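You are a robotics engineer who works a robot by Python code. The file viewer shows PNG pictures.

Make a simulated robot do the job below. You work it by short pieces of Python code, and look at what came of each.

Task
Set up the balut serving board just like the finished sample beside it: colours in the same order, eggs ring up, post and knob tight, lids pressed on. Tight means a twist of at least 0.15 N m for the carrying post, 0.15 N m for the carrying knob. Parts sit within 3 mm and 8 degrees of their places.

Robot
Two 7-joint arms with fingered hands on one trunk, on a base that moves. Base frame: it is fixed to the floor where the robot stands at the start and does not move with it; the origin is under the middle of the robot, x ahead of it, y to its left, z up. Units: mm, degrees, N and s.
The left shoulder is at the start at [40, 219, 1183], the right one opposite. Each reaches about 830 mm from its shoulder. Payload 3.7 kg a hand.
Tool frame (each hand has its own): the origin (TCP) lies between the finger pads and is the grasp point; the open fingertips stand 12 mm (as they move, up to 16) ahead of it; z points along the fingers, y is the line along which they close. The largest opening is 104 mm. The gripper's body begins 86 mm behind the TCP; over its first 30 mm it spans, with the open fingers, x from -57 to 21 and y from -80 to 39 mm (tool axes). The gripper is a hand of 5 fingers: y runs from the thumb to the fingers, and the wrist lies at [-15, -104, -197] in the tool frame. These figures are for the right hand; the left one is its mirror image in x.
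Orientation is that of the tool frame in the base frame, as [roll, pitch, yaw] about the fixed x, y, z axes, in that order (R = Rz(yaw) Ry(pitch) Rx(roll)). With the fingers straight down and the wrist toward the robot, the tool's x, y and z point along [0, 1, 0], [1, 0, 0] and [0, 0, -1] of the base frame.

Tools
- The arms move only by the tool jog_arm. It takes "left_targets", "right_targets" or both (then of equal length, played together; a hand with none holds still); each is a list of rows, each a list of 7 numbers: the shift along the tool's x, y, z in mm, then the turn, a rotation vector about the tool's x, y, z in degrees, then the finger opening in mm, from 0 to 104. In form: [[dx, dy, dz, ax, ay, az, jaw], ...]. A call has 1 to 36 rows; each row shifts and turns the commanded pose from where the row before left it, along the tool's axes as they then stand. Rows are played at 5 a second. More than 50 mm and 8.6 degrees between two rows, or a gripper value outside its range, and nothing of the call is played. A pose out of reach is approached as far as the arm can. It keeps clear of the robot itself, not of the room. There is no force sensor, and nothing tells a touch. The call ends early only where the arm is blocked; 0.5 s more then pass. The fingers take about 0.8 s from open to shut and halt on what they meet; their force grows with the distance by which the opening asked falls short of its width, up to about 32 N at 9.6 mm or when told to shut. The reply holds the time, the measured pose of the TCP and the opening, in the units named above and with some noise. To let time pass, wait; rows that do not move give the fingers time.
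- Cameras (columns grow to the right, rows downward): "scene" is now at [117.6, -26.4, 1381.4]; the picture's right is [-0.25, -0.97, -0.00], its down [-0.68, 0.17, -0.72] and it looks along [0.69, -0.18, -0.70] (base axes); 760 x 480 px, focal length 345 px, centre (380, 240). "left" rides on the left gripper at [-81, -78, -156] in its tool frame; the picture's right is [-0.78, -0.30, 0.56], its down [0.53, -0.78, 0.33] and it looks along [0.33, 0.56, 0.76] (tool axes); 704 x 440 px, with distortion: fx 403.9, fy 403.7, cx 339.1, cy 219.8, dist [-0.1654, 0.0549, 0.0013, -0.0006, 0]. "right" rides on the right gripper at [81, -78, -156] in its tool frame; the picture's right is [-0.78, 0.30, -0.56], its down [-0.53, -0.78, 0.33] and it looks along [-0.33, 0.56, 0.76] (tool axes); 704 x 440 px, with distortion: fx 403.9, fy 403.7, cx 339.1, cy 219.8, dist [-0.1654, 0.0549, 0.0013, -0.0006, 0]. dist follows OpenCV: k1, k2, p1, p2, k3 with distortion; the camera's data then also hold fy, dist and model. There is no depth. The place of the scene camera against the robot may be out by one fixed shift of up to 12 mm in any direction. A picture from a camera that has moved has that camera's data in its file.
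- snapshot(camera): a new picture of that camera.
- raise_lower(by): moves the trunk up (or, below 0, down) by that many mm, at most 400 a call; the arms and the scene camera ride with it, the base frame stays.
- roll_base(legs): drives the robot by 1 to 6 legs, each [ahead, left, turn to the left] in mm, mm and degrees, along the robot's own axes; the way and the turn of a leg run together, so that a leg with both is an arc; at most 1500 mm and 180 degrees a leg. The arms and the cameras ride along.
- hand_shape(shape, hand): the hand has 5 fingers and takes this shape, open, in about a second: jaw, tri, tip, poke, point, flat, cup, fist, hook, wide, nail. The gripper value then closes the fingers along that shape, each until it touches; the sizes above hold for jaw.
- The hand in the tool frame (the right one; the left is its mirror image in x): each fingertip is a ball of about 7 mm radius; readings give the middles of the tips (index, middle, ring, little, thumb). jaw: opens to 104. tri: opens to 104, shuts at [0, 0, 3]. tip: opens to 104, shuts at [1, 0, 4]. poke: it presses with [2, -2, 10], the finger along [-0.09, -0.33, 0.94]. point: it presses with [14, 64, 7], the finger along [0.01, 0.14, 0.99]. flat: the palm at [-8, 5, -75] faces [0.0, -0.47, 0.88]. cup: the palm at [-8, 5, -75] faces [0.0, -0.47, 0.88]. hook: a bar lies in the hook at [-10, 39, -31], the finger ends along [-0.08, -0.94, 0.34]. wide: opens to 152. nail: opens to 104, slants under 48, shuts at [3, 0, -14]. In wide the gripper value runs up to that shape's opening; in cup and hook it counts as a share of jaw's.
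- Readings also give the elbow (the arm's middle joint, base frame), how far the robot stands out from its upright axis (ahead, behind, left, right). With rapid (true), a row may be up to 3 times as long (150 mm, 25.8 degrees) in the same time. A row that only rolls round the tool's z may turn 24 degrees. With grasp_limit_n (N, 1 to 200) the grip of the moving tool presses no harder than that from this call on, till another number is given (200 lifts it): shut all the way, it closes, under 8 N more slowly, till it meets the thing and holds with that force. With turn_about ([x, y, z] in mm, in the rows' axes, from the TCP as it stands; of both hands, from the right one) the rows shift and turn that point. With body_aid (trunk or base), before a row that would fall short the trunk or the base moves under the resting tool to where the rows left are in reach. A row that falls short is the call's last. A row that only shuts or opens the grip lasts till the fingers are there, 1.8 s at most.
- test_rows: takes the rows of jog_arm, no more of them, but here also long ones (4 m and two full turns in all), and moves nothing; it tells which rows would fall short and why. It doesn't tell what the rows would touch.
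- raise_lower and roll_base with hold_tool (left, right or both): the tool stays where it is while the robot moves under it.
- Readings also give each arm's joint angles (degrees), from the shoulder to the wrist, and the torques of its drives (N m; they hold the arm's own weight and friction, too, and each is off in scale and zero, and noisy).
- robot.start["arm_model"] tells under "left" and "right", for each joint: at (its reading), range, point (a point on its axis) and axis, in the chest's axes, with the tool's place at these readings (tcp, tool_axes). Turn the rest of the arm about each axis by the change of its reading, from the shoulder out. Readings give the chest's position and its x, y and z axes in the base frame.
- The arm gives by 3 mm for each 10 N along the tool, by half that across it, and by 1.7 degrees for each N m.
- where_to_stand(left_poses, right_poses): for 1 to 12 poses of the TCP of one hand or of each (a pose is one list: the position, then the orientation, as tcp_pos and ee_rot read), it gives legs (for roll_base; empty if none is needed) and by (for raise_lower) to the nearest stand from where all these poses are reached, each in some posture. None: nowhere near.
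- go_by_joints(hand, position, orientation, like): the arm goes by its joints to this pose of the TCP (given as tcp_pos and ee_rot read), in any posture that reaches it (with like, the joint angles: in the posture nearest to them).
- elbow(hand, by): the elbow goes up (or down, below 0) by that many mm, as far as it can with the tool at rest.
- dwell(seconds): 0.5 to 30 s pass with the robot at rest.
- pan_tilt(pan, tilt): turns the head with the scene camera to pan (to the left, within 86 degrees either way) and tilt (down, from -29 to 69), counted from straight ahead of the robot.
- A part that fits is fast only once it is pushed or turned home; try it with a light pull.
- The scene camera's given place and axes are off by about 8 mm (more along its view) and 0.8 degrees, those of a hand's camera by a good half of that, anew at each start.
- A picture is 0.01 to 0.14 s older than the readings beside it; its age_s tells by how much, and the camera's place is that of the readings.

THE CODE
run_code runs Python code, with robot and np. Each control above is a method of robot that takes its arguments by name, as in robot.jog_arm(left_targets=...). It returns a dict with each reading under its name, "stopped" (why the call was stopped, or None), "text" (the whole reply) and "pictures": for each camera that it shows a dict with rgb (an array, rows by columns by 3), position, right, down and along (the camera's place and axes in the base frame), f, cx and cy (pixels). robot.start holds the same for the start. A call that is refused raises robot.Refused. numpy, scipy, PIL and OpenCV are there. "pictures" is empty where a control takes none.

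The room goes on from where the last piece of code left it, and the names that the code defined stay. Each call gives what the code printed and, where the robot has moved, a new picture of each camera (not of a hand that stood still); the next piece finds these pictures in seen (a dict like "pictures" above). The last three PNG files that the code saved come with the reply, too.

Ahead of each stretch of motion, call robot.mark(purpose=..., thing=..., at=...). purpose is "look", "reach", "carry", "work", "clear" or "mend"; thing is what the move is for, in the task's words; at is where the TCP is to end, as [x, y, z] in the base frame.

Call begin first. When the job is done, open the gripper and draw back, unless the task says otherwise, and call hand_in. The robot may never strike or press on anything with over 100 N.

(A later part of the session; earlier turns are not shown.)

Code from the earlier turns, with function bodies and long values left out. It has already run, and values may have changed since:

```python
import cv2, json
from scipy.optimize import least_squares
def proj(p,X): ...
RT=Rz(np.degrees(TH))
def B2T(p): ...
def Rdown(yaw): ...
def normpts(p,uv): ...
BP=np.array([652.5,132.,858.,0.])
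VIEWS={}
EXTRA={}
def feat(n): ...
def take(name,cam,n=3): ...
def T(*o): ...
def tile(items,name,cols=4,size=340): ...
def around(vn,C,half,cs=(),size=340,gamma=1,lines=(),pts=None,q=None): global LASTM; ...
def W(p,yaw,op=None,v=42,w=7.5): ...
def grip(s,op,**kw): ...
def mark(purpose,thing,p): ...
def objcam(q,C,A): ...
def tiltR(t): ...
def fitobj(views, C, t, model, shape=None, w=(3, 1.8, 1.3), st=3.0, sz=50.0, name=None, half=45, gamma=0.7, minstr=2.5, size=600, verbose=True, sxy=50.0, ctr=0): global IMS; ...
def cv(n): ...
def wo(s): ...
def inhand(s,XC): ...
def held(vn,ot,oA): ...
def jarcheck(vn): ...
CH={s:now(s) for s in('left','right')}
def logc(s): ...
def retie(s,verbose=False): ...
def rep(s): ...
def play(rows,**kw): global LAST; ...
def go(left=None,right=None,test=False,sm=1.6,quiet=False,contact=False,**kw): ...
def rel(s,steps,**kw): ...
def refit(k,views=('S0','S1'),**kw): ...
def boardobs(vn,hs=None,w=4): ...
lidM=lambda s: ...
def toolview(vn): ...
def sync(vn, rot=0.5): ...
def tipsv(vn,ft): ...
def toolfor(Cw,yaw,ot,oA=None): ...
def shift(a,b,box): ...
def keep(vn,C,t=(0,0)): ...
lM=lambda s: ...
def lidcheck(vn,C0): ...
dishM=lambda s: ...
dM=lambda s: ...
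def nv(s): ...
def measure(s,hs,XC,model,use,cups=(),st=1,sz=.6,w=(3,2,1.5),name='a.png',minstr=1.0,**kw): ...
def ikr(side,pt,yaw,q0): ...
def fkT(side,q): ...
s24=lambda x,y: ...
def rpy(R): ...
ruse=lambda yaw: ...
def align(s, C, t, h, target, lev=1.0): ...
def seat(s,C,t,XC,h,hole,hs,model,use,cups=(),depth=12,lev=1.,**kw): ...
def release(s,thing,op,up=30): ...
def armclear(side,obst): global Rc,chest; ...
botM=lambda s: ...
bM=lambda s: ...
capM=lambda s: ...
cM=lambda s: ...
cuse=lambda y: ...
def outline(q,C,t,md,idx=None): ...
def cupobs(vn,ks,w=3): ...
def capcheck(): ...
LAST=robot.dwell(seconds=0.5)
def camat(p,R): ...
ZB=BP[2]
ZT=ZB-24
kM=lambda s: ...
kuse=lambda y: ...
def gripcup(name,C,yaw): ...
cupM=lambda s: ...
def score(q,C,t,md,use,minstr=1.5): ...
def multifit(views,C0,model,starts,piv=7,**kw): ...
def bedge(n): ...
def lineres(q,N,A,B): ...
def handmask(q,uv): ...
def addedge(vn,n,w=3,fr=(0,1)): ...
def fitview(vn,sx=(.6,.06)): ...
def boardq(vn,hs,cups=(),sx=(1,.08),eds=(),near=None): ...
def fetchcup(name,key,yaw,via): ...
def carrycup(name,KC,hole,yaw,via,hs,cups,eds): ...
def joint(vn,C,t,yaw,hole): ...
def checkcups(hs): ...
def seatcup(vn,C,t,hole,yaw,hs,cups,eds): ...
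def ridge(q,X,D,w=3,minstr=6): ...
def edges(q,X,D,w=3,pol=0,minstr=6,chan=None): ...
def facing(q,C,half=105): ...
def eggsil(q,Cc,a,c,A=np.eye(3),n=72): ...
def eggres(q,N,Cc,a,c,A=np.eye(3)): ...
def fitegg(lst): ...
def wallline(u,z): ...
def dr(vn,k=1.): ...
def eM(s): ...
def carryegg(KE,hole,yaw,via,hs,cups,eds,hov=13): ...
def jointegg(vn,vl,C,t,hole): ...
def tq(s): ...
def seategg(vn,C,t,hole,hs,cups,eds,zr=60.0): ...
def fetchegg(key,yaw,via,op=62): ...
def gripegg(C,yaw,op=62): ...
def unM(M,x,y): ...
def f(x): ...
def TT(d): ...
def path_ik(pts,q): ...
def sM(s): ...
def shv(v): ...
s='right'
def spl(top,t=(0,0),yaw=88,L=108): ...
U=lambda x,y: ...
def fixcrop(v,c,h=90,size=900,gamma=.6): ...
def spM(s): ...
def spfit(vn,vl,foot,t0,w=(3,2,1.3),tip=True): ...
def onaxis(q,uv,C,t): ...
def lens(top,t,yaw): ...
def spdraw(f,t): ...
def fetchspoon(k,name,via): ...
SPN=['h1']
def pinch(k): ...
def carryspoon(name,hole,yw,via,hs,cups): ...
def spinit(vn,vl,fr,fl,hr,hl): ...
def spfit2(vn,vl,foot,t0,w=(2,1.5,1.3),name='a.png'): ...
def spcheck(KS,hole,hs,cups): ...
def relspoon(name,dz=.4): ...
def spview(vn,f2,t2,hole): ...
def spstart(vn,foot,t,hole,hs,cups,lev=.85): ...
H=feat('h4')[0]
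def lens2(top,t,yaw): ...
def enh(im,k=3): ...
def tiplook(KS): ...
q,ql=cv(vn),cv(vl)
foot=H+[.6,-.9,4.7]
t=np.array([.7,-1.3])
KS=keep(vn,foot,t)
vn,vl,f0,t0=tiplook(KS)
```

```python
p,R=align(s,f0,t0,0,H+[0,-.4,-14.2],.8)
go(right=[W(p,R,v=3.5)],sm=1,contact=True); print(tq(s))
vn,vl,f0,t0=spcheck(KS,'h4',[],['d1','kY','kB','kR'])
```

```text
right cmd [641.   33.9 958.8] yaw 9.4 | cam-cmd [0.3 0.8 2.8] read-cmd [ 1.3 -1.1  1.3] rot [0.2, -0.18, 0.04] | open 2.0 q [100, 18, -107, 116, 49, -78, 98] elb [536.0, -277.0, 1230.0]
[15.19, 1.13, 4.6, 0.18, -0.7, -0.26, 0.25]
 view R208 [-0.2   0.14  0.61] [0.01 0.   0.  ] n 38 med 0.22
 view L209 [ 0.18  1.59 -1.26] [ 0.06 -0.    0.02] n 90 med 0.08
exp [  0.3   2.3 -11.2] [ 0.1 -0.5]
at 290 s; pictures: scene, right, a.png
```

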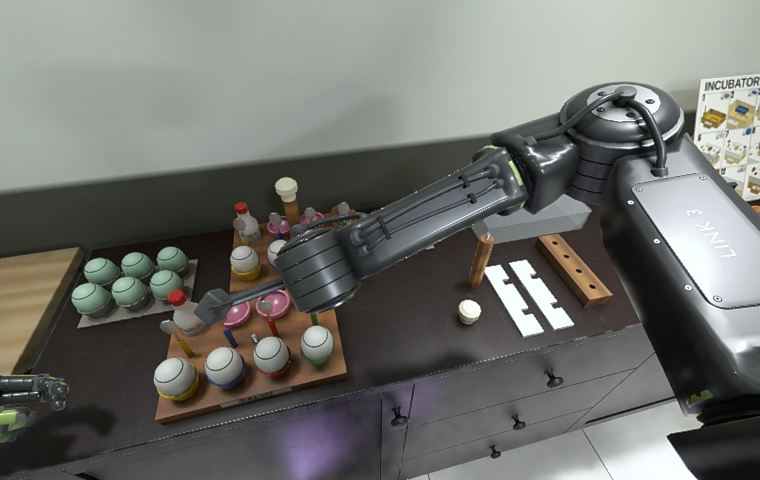

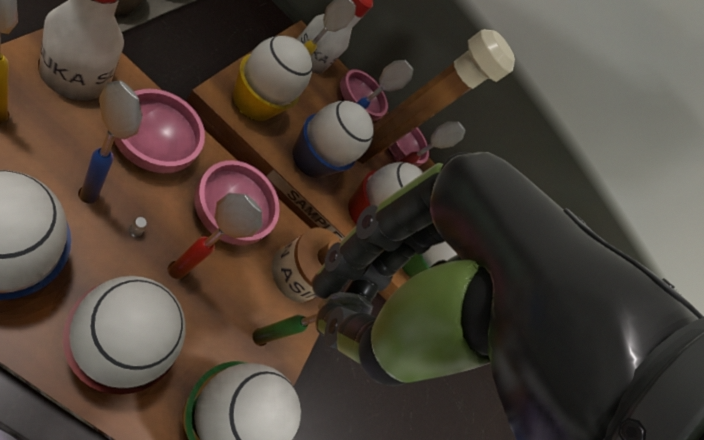

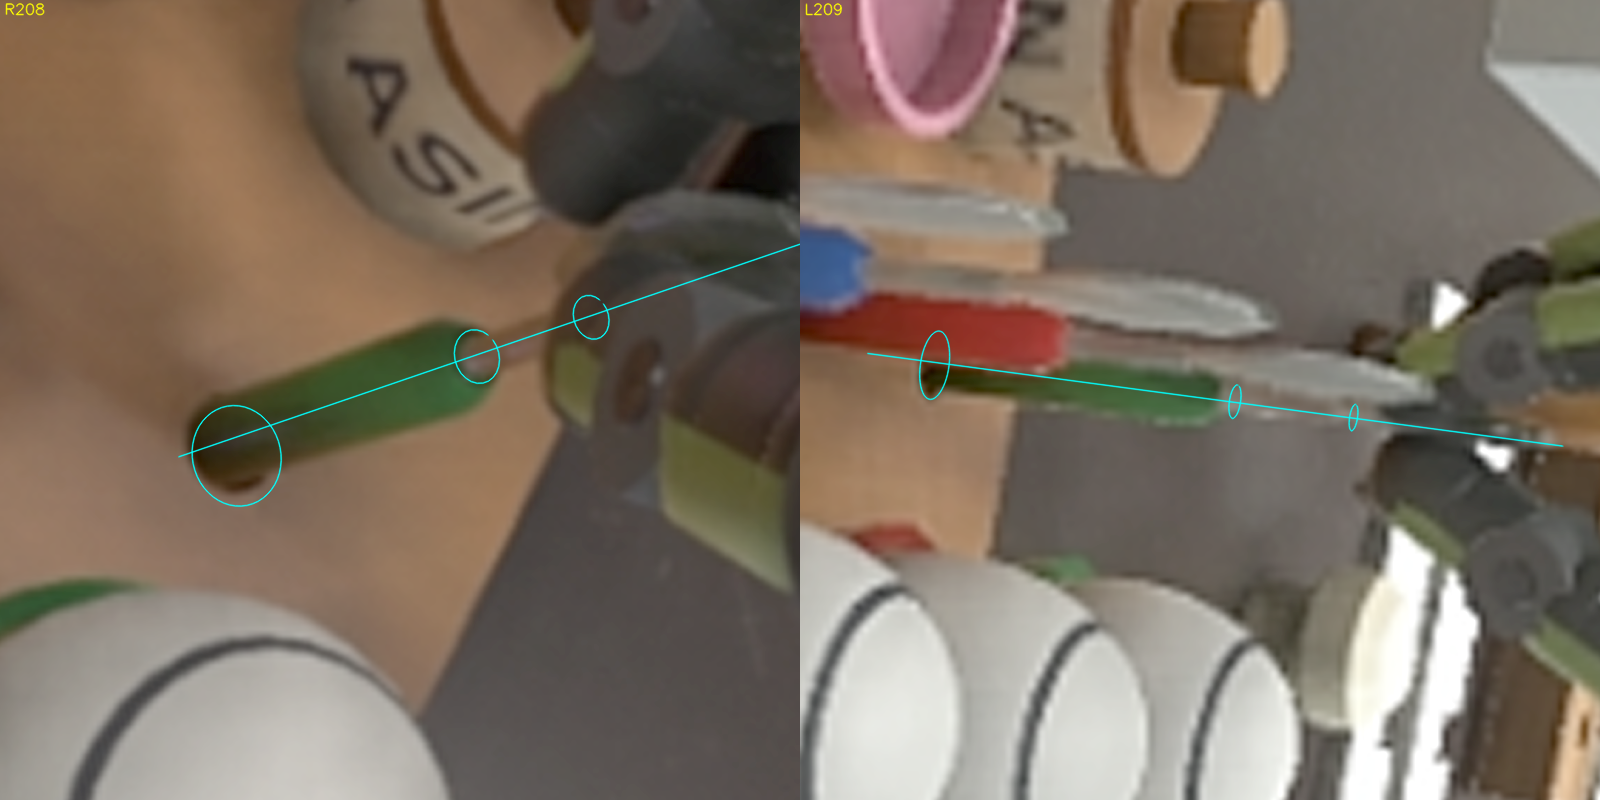

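```python
q0=np.array(LAST['right_joint angles']); chest=np.array(LAST['chest position']);Rc=np.array(LAST['chest axes']).T; print(B2T(chest))
print(BP)
P_=np.array([640.7,129.7,993])
q=path_ik([(P_.tolist(),y) for y in range(10,181,20)],q0)
q=path_ik([(P_.tolist(),y) for y in range(-10,-71,-10)],q0)
take('S_p0','scene',6)
ims=[]
for v in VIEWS:
    q=cv(v); c=proj(q,np.array([677.4,-285,920.]))[0]; d=(np.array([677.4,-285,920.])-q['position'])@q['along']
    if v[0]=='R' and d>0 and 20<c[0]<690 and 20<c[1]<420 and handmask(q,c[None])[0]: ims.append((d,v))
print(sorted(ims))
tile([around(v,np.array([677.4,-285,915.]),80,size=480,gamma=.7) for d,v in sorted(ims)[:7]]+[around('S_p0',np.array([677.4,-285,915.]),80,size=480,gamma=.7)],'a.png',4,480)
```

```text
[ 191.1   23.2 1181.5]
[640.7 129.7 874.9  -0.1]
[640.7, 129.7, 993.0] 10 err 0.0 [100   3 -99  99  61 -79  91] elb [ 542. -193. 1237.] wr [ 541.   97. 1190.]
[640.7, 129.7, 993.0] 30 err 0.0 [100   9 -99 101  63 -65  71] elb [ 541. -225. 1233.] wr [ 558.   65. 1190.]
[640.7, 129.7, 993.0] 50 err 0.0 [ 98  13 -97  99  72 -54  45] elb [ 540. -248. 1223.] wr [ 585.   40. 1190.]
[640.7, 129.7, 993.0] 70 err 0.0 [ 96  15 -96  93  89 -48  11] elb [ 539. -255. 1215.] wr [ 619.   26. 1190.]
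[640.7, 129.7, 993.0] 90 err 0.0 [ 92  13 -91  84 105 -55 -23] elb [ 543. -245. 1192.] wr [ 656.   25. 1190.]
[640.7, 129.7, 993.0] 110 err 0.0 [ 88   8 -85  72 114 -68 -50] elb [ 546. -218. 1173.] wr [ 691.   37. 1190.]
[640.7, 129.7, 993.0] 130 err 0.0 [ 87   0 -83  58 119 -83 -73] elb [ 546. -177. 1169.] wr [ 719.   59. 1190.]
[640.7, 129.7, 993.0] 150 err 0.0 [ 88  -9 -83  42 121 -98 -95] elb [ 539. -124. 1176.] wr [ 739.   90. 1190.]
[640.7, 129.7, 993.0] 170 err 2.6 [  91  -20  -90   24  122 -111 -120] elb [ 520.  -67. 1188.] wr [ 743.  124. 1191.]
[640.7, 129.7, 993.0] -10 err 0.0 [100  -3 -98  93  64 -91 107] elb [ 541. -157. 1234.] wr [ 535.  133. 1190.]
[640.7, 129.7, 993.0] -20 err 0.0 [ 99  -6 -98  89  66 -97 115] elb [ 538. -139. 1232.] wr [ 537.  151. 1190.]
[640.7, 129.7, 993.0] -30 err 0.0 [  99   -9  -97   84   68 -102  121] elb [ 535. -122. 1228.] wr [ 543.  169. 1190.]
[640.7, 129.7, 993.0] -40 err 0.0 [  98  -13  -97   79   71 -107  128] elb [ 532. -106. 1223.] wr [ 551.  185. 1190.]
[640.7, 129.7, 993.0] -50 err 0.0 [  97  -15  -96   72   73 -111  134] elb [ 527.  -90. 1218.] wr [ 562.  200. 1190.]
[640.7, 129.7, 993.0] -60 err 0.0 [  99  -19  -99   66   79 -112  140] elb [ 520.  -74. 1223.] wr [ 576.  213. 1190.]
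[640.7, 129.7, 993.0] -70 err 5.5 [ 100  -20 -101   61   86 -112  147] elb [ 517.  -67. 1230.] wr [ 589.  215. 1192.]
[(np.float64(444.5230959680754), 'R1'), (np.float64(445.5680410351475), 'R2'), (np.float64(445.6454997412046), 'R3'), (np.float64(547.9979741930375), 'R0')]
at 290 s; pictures: a.png
```

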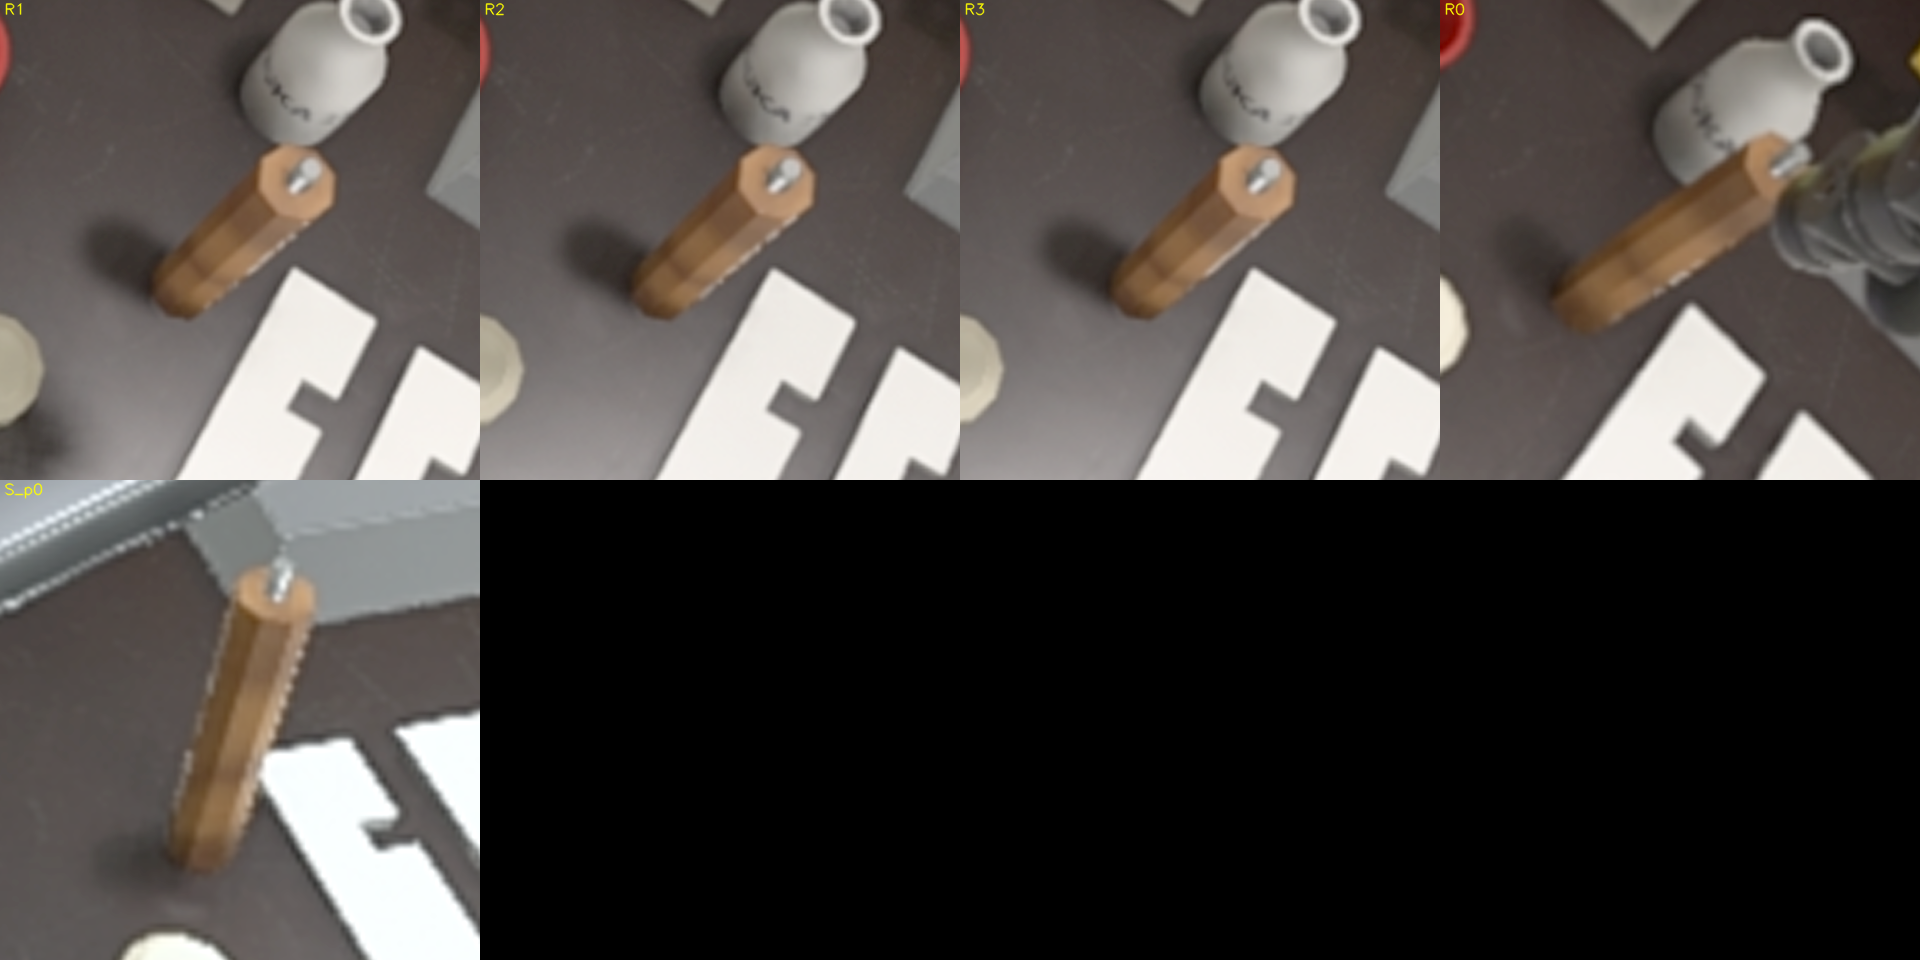

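```python
def ngon(n,r,z,ph): a=np.radians(ph+180/n+np.arange(n+1)*360/n); return np.c_[np.cos(a)*r/np.cos(np.pi/n),np.sin(a)*r/np.cos(np.pi/n),np.full(n+1,z)]
def prismsegs(qo,n,r,z0,z1,ph,parts):
    # segments (A,B,outward) of a prism in its own frame; ph = direction of a flat's normal
    T_,B_=ngon(n,r,z1,ph),ngon(n,r,z0,ph); o=qo['position']; S=[]
    nr=[np.r_[(T_[i]+T_[i+1])[:2]/np.linalg.norm((T_[i]+T_[i+1])[:2]),0] for i in range(n)]; vis=[(o-T_[i])@nr[i]>0 for i in range(n)]
    for i in range(n):
        if 'top' in parts or('topfar' in parts and not vis[i]) or('topnear' in parts and vis[i]): S.append(('t',i))
        if 'bot' in parts and vis[i] and (o-T_[i])@nr[i]>.25*np.hypot(o[0],o[1]): S.append(('b',i))
        if vis[i]!=vis[i-1] and 'sil' in parts: S.append(('v',i))
        if vis[i] and vis[i-1] and 'vert' in parts: S.append(('v',i))
    return S
def segpts(k,i,n,r,z0,z1,ph,fr=(0,1)):
    T_,B_=ngon(n,r,z1,ph),ngon(n,r,z0,ph)
    if k=='v': d=np.r_[T_[i,:2],0]; return B_[i]+(T_[i]-B_[i])*fr[0],B_[i]+(T_[i]-B_[i])*fr[1],d/np.linalg.norm(d)
    P=T_ if k=='t' else B_; d=np.r_[(P[i]+P[i+1])[:2],0]; return P[i],P[i+1],d/np.linalg.norm(d)
def fitprism(views,C,t,ph,n=8,r=11.,h=120.,w=(3,2,1.3),st=3,sz=1.5,sr=.01,sh=.01,name='a.png',half=75,ctr=60,minstr=1.5,size=800,gamma=.7,sxy=50):
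    x0=np.r_[C,t,ph,r,h]; x=x0.copy()
    for ww in w:
        O=[]
        for vi,(q,parts,fr) in enumerate(views):
            qo=objcam(q,x[:3],tiltR(x[3:5]))
            for k,i in prismsegs(qo,n,x[6],0,x[7],x[5],parts):
                A,B,d=segpts(k,i,n,x[6],0,x[7],x[5],fr); m=24 if k=='v' else 5; X=A+(B-A)*np.linspace(.05 if k=='v' else .2,.95 if k=='v' else .8,m)[:,None]
                uv,_=edges(qo,X,np.tile(d,(m,1)),ww,0,minstr)
                if len(uv): O.append((vi,k,i,normpts(q,uv),uv))
        def f(x):
            Q=[objcam(v[0],x[:3],tiltR(x[3:5])) for v in views]; e=np.concatenate([lineres(Q[vi],N,*segpts(k,i,n,x[6],0,x[7],x[5])[:2]) for vi,k,i,N,_ in O])/.6
            return np.r_[np.sign(e)*np.sqrt(.4*np.log1p(e*e/.4)),(x-x0)/[sxy,sxy,sz,st,st,30,sr,sh]]
        so=least_squares(f,x); x=so.x
    with np.printoptions(precision=2): print(' foot',x[:3],'lean',x[3:5],'ph %.1f r %.2f h %.1f'%tuple(x[5:]),'sd',np.sqrt(np.diag(np.linalg.pinv(so.jac.T@so.jac))),'n',len(so.fun),'med %.2f'%(np.median(abs(so.fun))*.6))
    ims=[]; A_=tiltR(x[3:5])
    for vi,(q,parts,fr) in enumerate(views):
        qo=objcam(q,x[:3],A_); L=[np.array(segpts(k,i,n,x[6],0,x[7],x[5],fr)[:2])@A_.T+x[:3] for k,i in prismsegs(qo,n,x[6],0,x[7],x[5],parts)]
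        im=around('',x[:3]+[0,0,ctr],half,lines=L,q=q,size=size,gamma=gamma)
        for v2,k,i,N,uv in O:
            if v2==vi:
                for a in uv*LASTM[0,0]+LASTM[:,2]: cv2.circle(im,(int(round(a[0])),int(round(a[1]))),1,(255,0,255),-1)
        ims.append(im)
    global IMS; IMS=ims
    if name: tile(ims,name,min(3,len(ims)),size)
    return x[:3],x[3:5],x[5],x[6],x[7]
for ph in(0,15,30):
    r_=fitprism([(cv('R1'),('top','sil','bot'),(0,1))],[677.4,-285,ZT],[0,0],ph,st=.05,sz=.3,sr=1,sh=.5,half=45,name=None)
    if ph==0: ims=[]
    ims+=IMS
tile(ims,'a.png',3,640)
```

```text
 foot [ 678.88 -283.79  850.88] lean [-0.   -0.01] ph -9.1 r 11.82 h 120.0 sd [0.33 0.14 0.3  0.05 0.05 2.18 0.11 0.46] n 103 med 0.19
 foot [ 678.66 -284.    850.9 ] lean [0.01 0.  ] ph 20.7 r 11.74 h 120.1 sd [0.36 0.15 0.3  0.05 0.05 2.18 0.1  0.49] n 99 med 0.13
 foot [ 678.74 -283.93  850.9 ] lean [ 0.01 -0.  ] ph 26.9 r 11.91 h 120.1 sd [0.37 0.19 0.3  0.05 0.05 2.38 0.09 0.48] n 102 med 0.20
at 290 s; pictures: a.png
```

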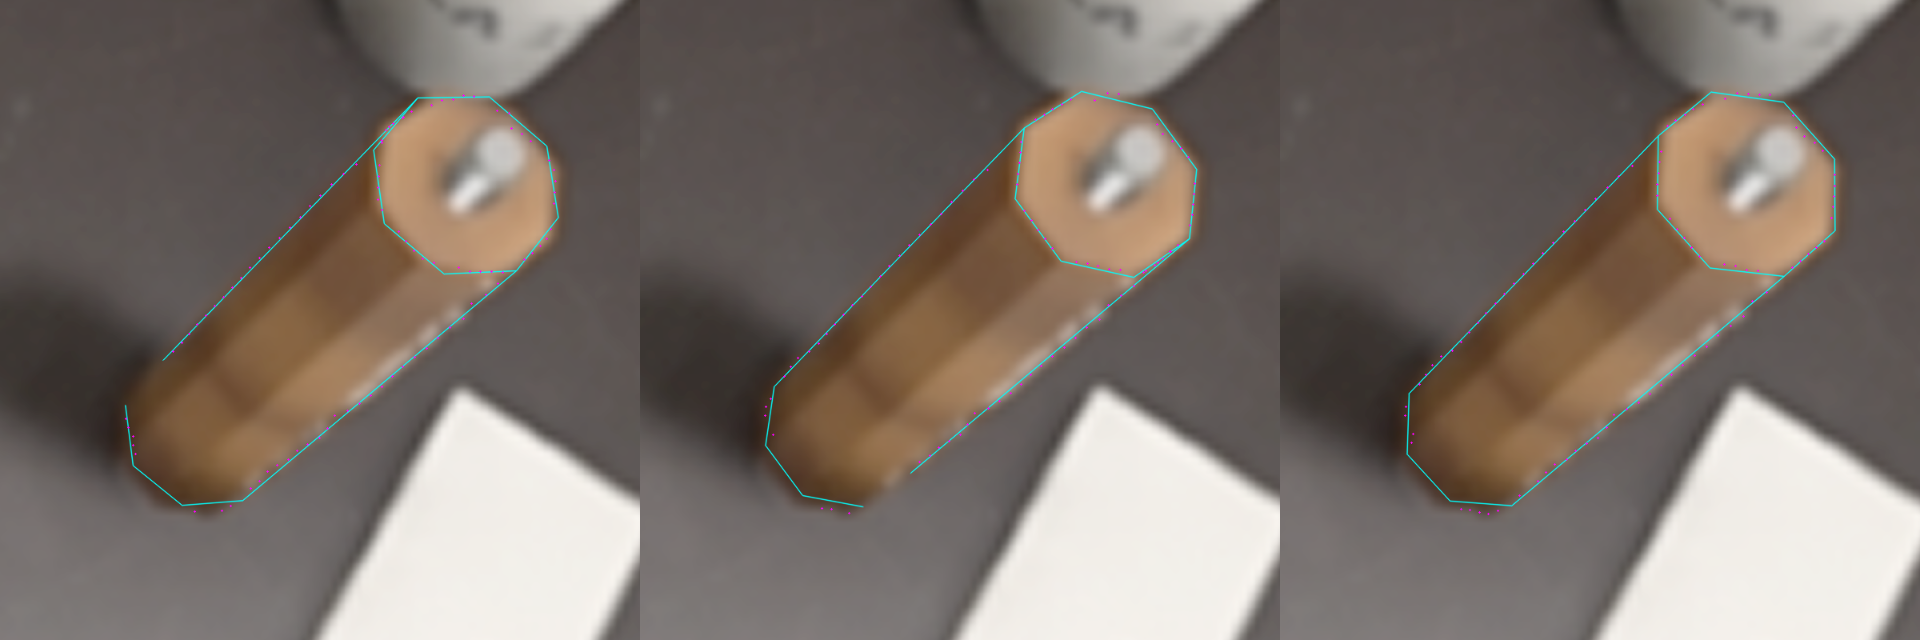

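```python
SPN.append('h4')
relspoon('green spoon',0)
PF=np.array([678.2,-284.4,ZT]); yaw=65; R=RT.T@Rdown(yaw); g=PF+[0,0,120-4.5]-R@np.array([-.3,-.3,0]); p0,R0_=CH[s]
mark('reach','carrying post',g)
w=[W(p0+[0,0,14],R0_,26),W([648,-50,1012],18,34),W(g+[-4,24,46],62,44),W(g+[0,0,30],R,44,v=20),W(g,R,44,v=11)]
go(right=w,test=True); go(right=w,sm=1.8)
vn=nv(s); take(vn,s,4); dr(vn)
vl=nv('left'); take(vl,'left',3); boardq(vl,[],['d1','d2'],eds=['left'])
im2=around(vl,feat('h4')[0]+[0,0,35],75,[feat(h) for h in SPN],size=800,gamma=.7,lines=sum([spdraw(feat(h)[0]-[0,0,14.],(0,0)) for h in SPN],[]))
r_=fitprism([(cv(vn),('top','sil','bot'),(0,.6))],PF,[0,0],20,r=11.9,st=.05,sz=.5,sr=.3,sh=.3,half=50,ctr=75,name=None,w=(4,2.5,1.5))
tile([IMS[0],im2],'a.png',2,800)
```

```text
14 rows every row is in reach
right fingertips at the last pose, as now bent (base frame): [[616.0, -385.0, 963.0], [631.0, -396.0, 963.0], [628.0, -427.0, 1023.0], [636.0, -434.0, 1029.0], [600.0, -424.0, 964.0]]
right cmd [ 678.1 -284.   966.4] yaw 65.0 | cam-cmd [-0.9  0.5  0.7] read-cmd [-1.7 -1.4 -0.1] rot [-0.16, -0.28, -0.25] | open 41.7 q [96, 68, -100, 92, 119, -58, -50] elb [368.0, -486.0, 1193.0]
 view L211 [-0.09  0.54 -1.09] [ 0.06  0.   -0.  ] n 94 med 0.08
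 foot [ 677.22 -283.25  850.83] lean [ 0.   -0.02] ph 20.8 r 11.58 h 120.0 sd [0.26 0.12 0.46 0.05 0.04 1.36 0.06 0.26] n 86 med 0.08
at 295 s; pictures: scene, right, a.png
```

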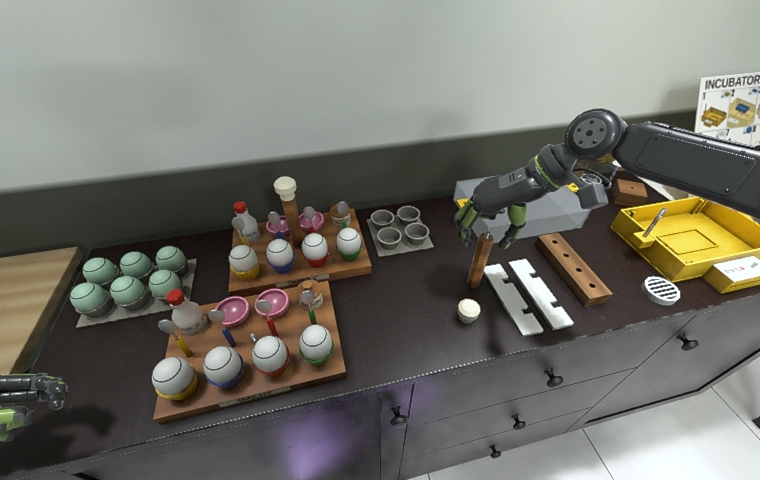

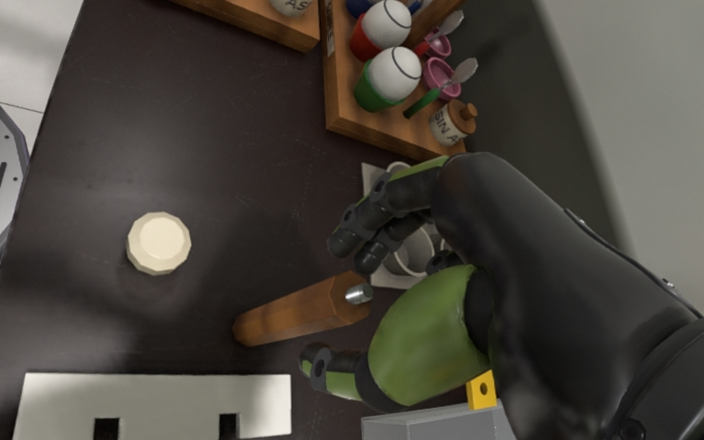

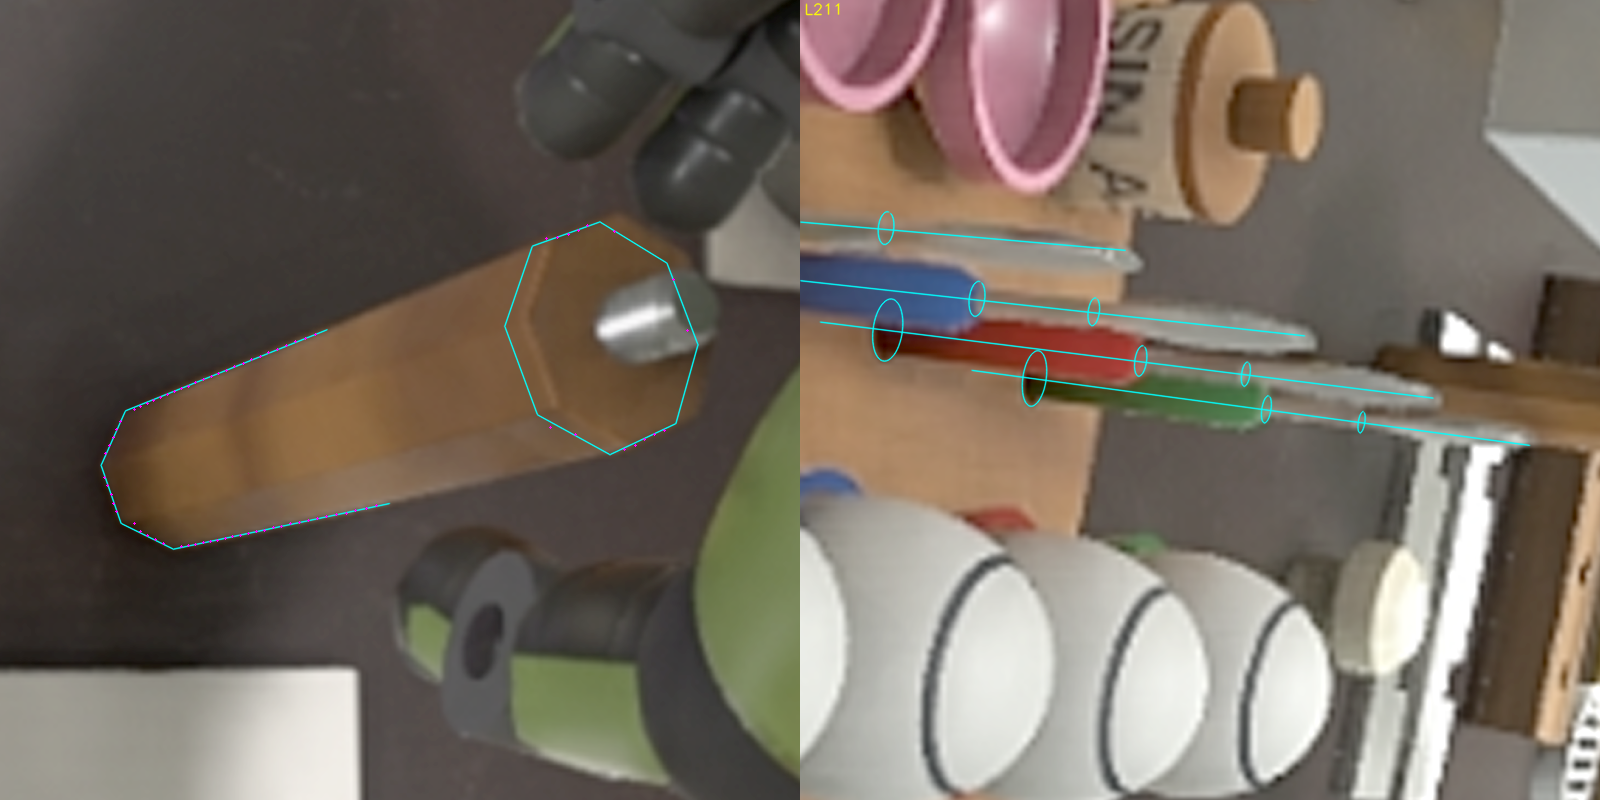

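```python
r_=fitprism([(cv(vn),('top','sil','bot'),(0,.95))],[677.2,-283.2,ZT],[0,0],20.8,r=11.6,h=123.5,st=.05,sz=.7,sr=.3,sh=4,half=50,ctr=75,name='a.png',w=(2.5,1.5,1.2),minstr=1)
print(CH[s][1].T@(r_[0]+[0,0,r_[4]]-CH[s][0]))
# heights from the scene camera and of the sample
take('S_p1','scene',6)
L=lambda F,h: [ngon(8,11.6,0,20)+F,ngon(8,11.6,h,20)+F]
tile([around('S_p0',PF+[0,0,65],80,size=600,gamma=.7,lines=L(r_[0],r_[4])),around('R1',PF+[0,0,65],45,size=600,gamma=.7,lines=L(r_[0],r_[4])),around('R190',np.array([843,38.5,965]),80,size=600,gamma=.7,lines=L(np.array([842,39,ZB]),r_[4]))],'b.png',3,600)
```

```text
foot [ 677.09 -283.24  850.87] lean [0.01 0.02] ph 21.2 r 11.49 h 124.2 sd [0.32 0.13 0.69 0.05 0.04 1.06 0.06 0.43] n 108 med 0.13
[ 1.2  0.3 -8.7]
at 295 s; pictures: a.png, b.png
```

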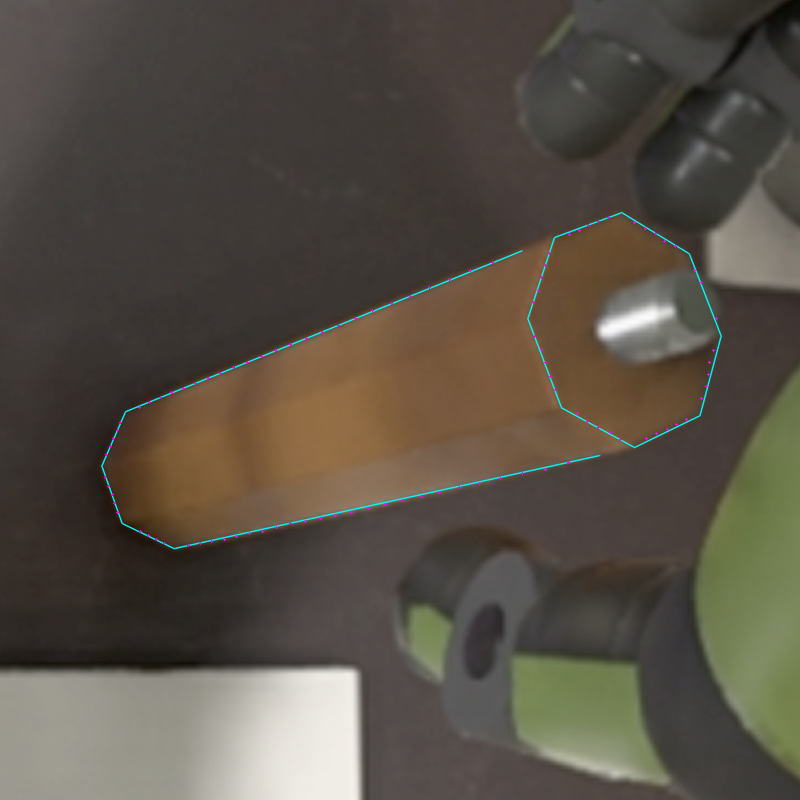

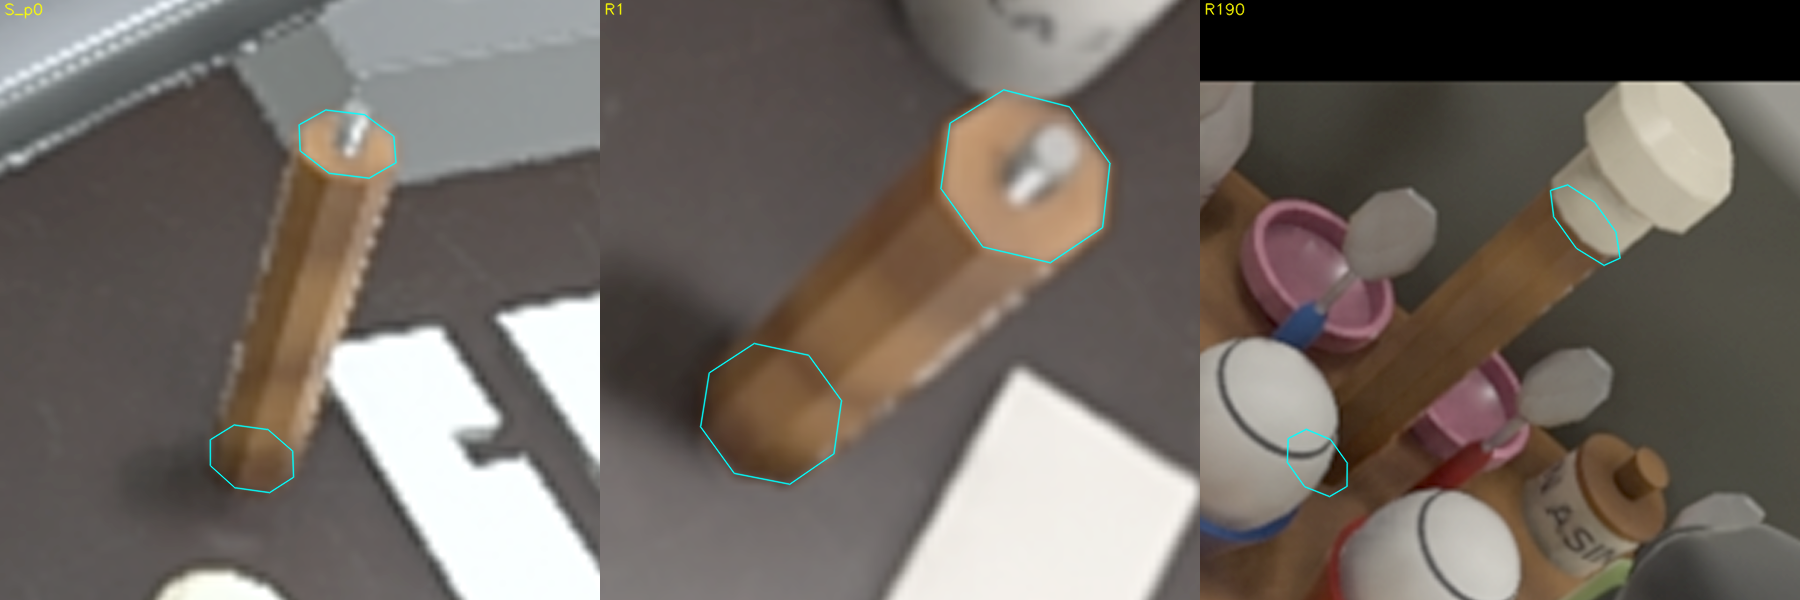

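```python
p0,R0_=CH[s]
go(right=[W(p0+R0_@np.array([1.3,.5,-2.2]),R0_,34,v=3)],sm=1)
grip(s,6,grasp_limit_n=12)
vn=nv(s); take(vn,s,4); dr(vn)
r_=fitprism([(cv(vn),('top','sil','bot'),(0,.6))],[677.1,-283.2,ZT],[0,0],21,r=11.5,h=124.2,st=3,sz=.3,sr=.02,sh=.02,half=50,ctr=75,name='a.png',w=(4,2.5,1.5,1.2),minstr=1)
top=r_[0]+tiltR(r_[1])@[0,0,124.2]; print('top in tool',CH[s][1].T@(top-CH[s][0])); KP=keep(vn,r_[0],r_[1]); PH=r_[2]-65
```

```text
right cmd [ 677.1 -283.   968.6] yaw 65.0 | cam-cmd [-2.7 -0.2 -0.9] read-cmd [-1.6 -1.8 -0.5] rot [-0.12, -0.25, -0.19] | open 34.8 q [96, 68, -100, 92, 119, -58, -50] elb [370.0, -485.0, 1192.0]
right opening 20.2 tips [[8.5, 16.5, 3.6], [-8.9, 17.3, 3.8], [0.4, -15.8, 2.1]]
 foot [ 677.3  -285.47  850.88] lean [0.52 2.19] ph 22.3 r 11.50 h 124.2 sd [0.17 0.12 0.28 0.09 0.07 1.29 0.02 0.02] n 107 med 0.11
top in tool [-0.2  2.6 -6.4]
at 297 s; pictures: scene, right, a.png
```

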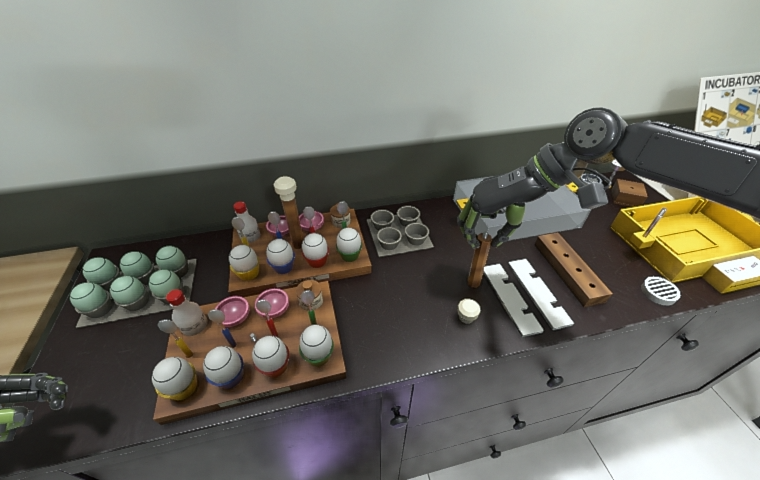

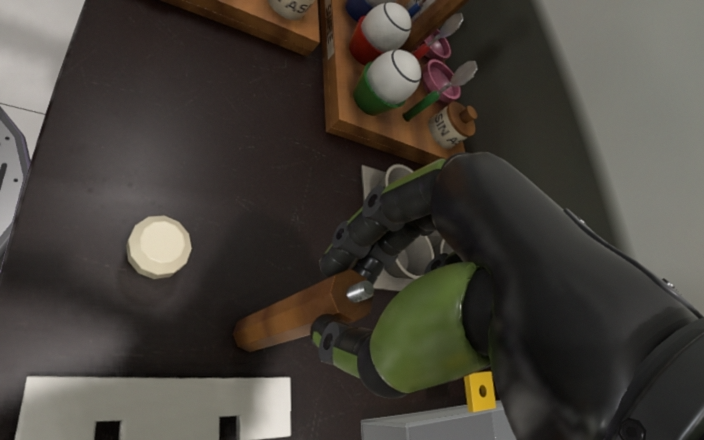

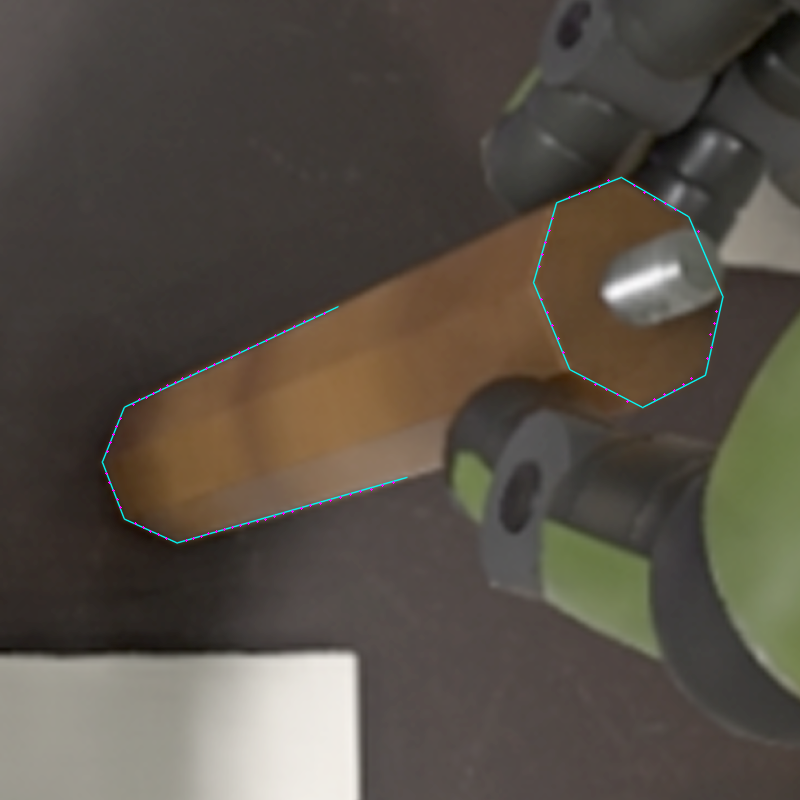

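```python
def stM(s): return [('c',0,s[0],-1)]
vs_=['R172','R174','R176','R181','R183','R190','R192','R204','R206','R149','R156']
C,t,sh=fitobj([(cv(v),[(0,)+tuple(np.array(facing(cv(v),BP[:3],180))+[0,-1])]) for v in vs_],np.array([640.7,129.7,ZB+12]),[0,0],stM,shape=[3.],st=.01,sz=3,half=10,w=(2.5,1.5,1.2),size=300,minstr=4)
tile(IMS,'a.png',6,300); STUD=C; print(STUD-BP[:3])
ot,oA=inhand(s,KP); print(ot)
pp,RR=toolfor(np.r_[STUD[:2],ZB+19],135,ot,oA); print(pp)
p0,R0_=CH[s]
def via(F,y): return W(*toolfor(np.array(F,float),y,ot,oA))
w=[W(p0+[0,0,25],R0_,v=16),via([685,-255,915],70),via([700,-120,936],88),via([700,20,936],108),via([695,115,932],128),via([668,129.7,918],135),via([643,129.7,910],135),W(pp,RR,v=10)]
go(right=w,test=True)
```

```text
C [642.68 129.63 888.02] lean [-0.  0.] shape [3.01] sd [0.04 0.03 0.08 0.01 0.01 0.02] n 567 med 0.12
[ 1.9 -0.1 13.1]
[ -0.8  -2.1 117.7]
[ 644.2  127.7 1011.6]
17 rows every row is in reach
right fingertips at the last pose, as now bent (base frame): [[641.0, 12.0, 1008.0], [655.0, 23.0, 1008.0], [683.0, 10.0, 1071.0], [693.0, 15.0, 1077.0], [666.0, -9.0, 1009.0]]
at 297 s; pictures: scene, a.png
```

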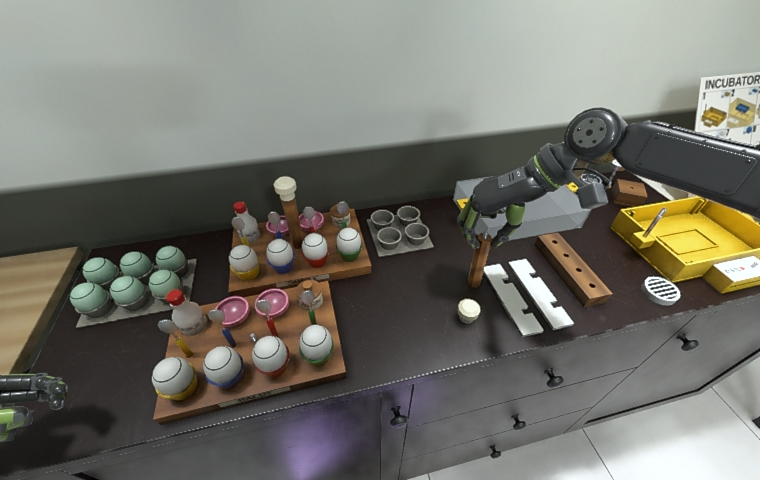

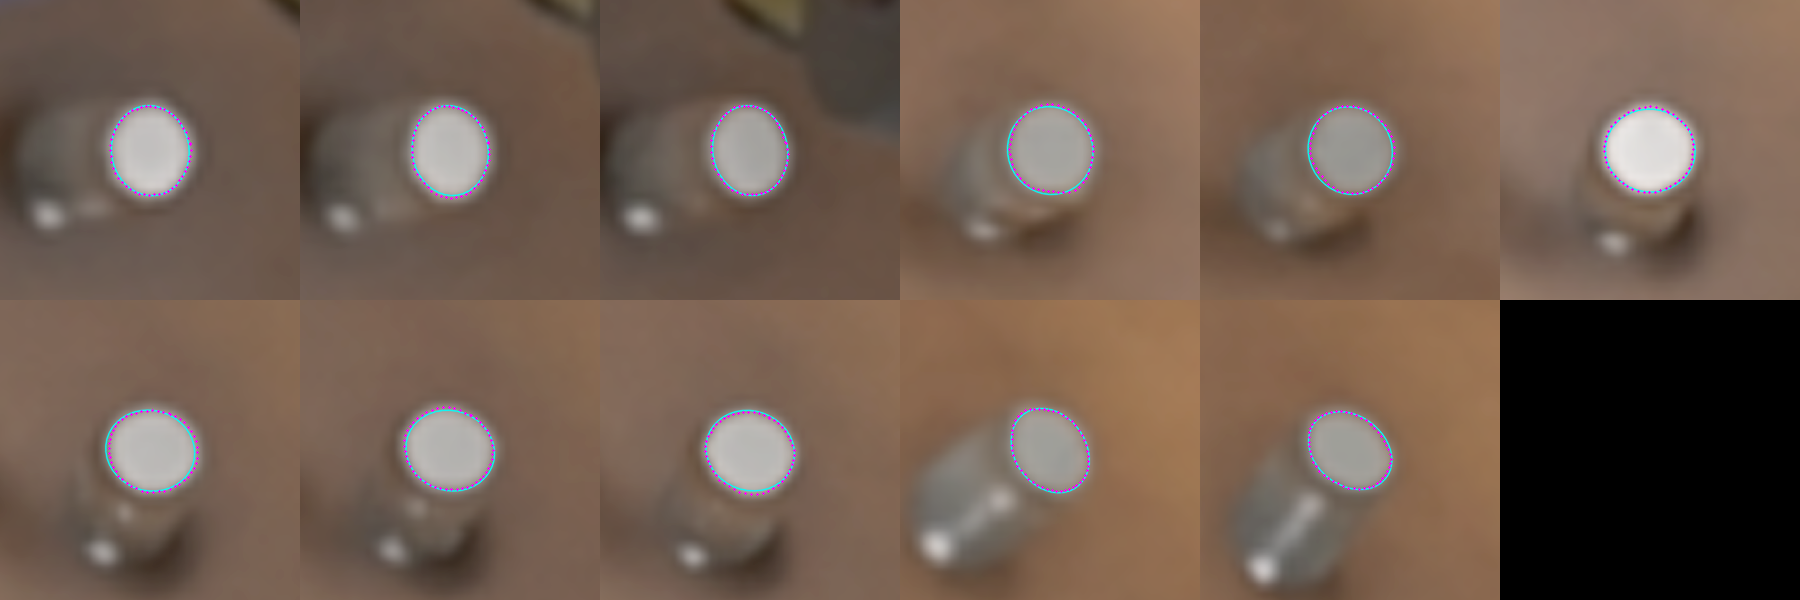

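```python
tile([around(v,STUD-[0,0,6],14,[(STUD,3),(STUD-[0,0,13.1],3.3)],size=400) for v in('L136','L150','L164','L166')],'b.png',4,400)
mark('carry','carrying post',pp-[0,0,15])
go(right=w,sm=2); print(LAST['right_fingertips'],tq(s))
vn=nv(s); take(vn,s,4); vl=nv('left'); take(vl,'left',4)
EXTRA[vn]=np.r_[RT@(CH[s][0]-toolview(vn)[0])*.6,0,0,0]
f0,t0=held(vn,*inhand(s,KP)); print(f0-np.r_[STUD[:2],ZB],t0)
def pl(F,t,ph,h=124.2): A=tiltR(t); return [ngon(8,11.5,0,ph)@A.T+F,ngon(8,11.5,h,ph)@A.T+F]
tile([around(vn,f0+[0,0,40],110,[feat(k) for k in('d1','d2','kY','kB','kR','kG')],size=900,gamma=.7,lines=pl(f0,t0,135+PH)+[np.linspace(*bedge(e)[:2],20) for e in('front','left')]),around(vl,f0+[0,0,55],85,[feat(k) for k in('d1','d2')],size=900,gamma=.7,lines=pl(f0,t0,135+PH))],'a.png',2,900)
```

```text
right cmd [ 644.2  127.7 1011.6] yaw 135.0 | cam-cmd [1.1 0.4 0.7] read-cmd [ 2.  -0.9  0.9] rot [0.09, -0.23, -0.38] | open 18.6 q [92, -1, -89, 53, 130, -85, -81] elb [546.0, -170.0, 1198.0]
[[8.5, 16.5, 3.6], [-8.9, 17.3, 3.8], [-24.1, -4.6, -64.1], [-37.1, -6.4, -70.6], [1.1, -16.4, 3.3]] [17.73, 1.85, 4.55, -0.08, 0.71, 0.14, 0.15]
[ 1.2  0.6 19.3] [-0.2 -0.1]
at 302 s; pictures: scene, right, b.png, a.png
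```

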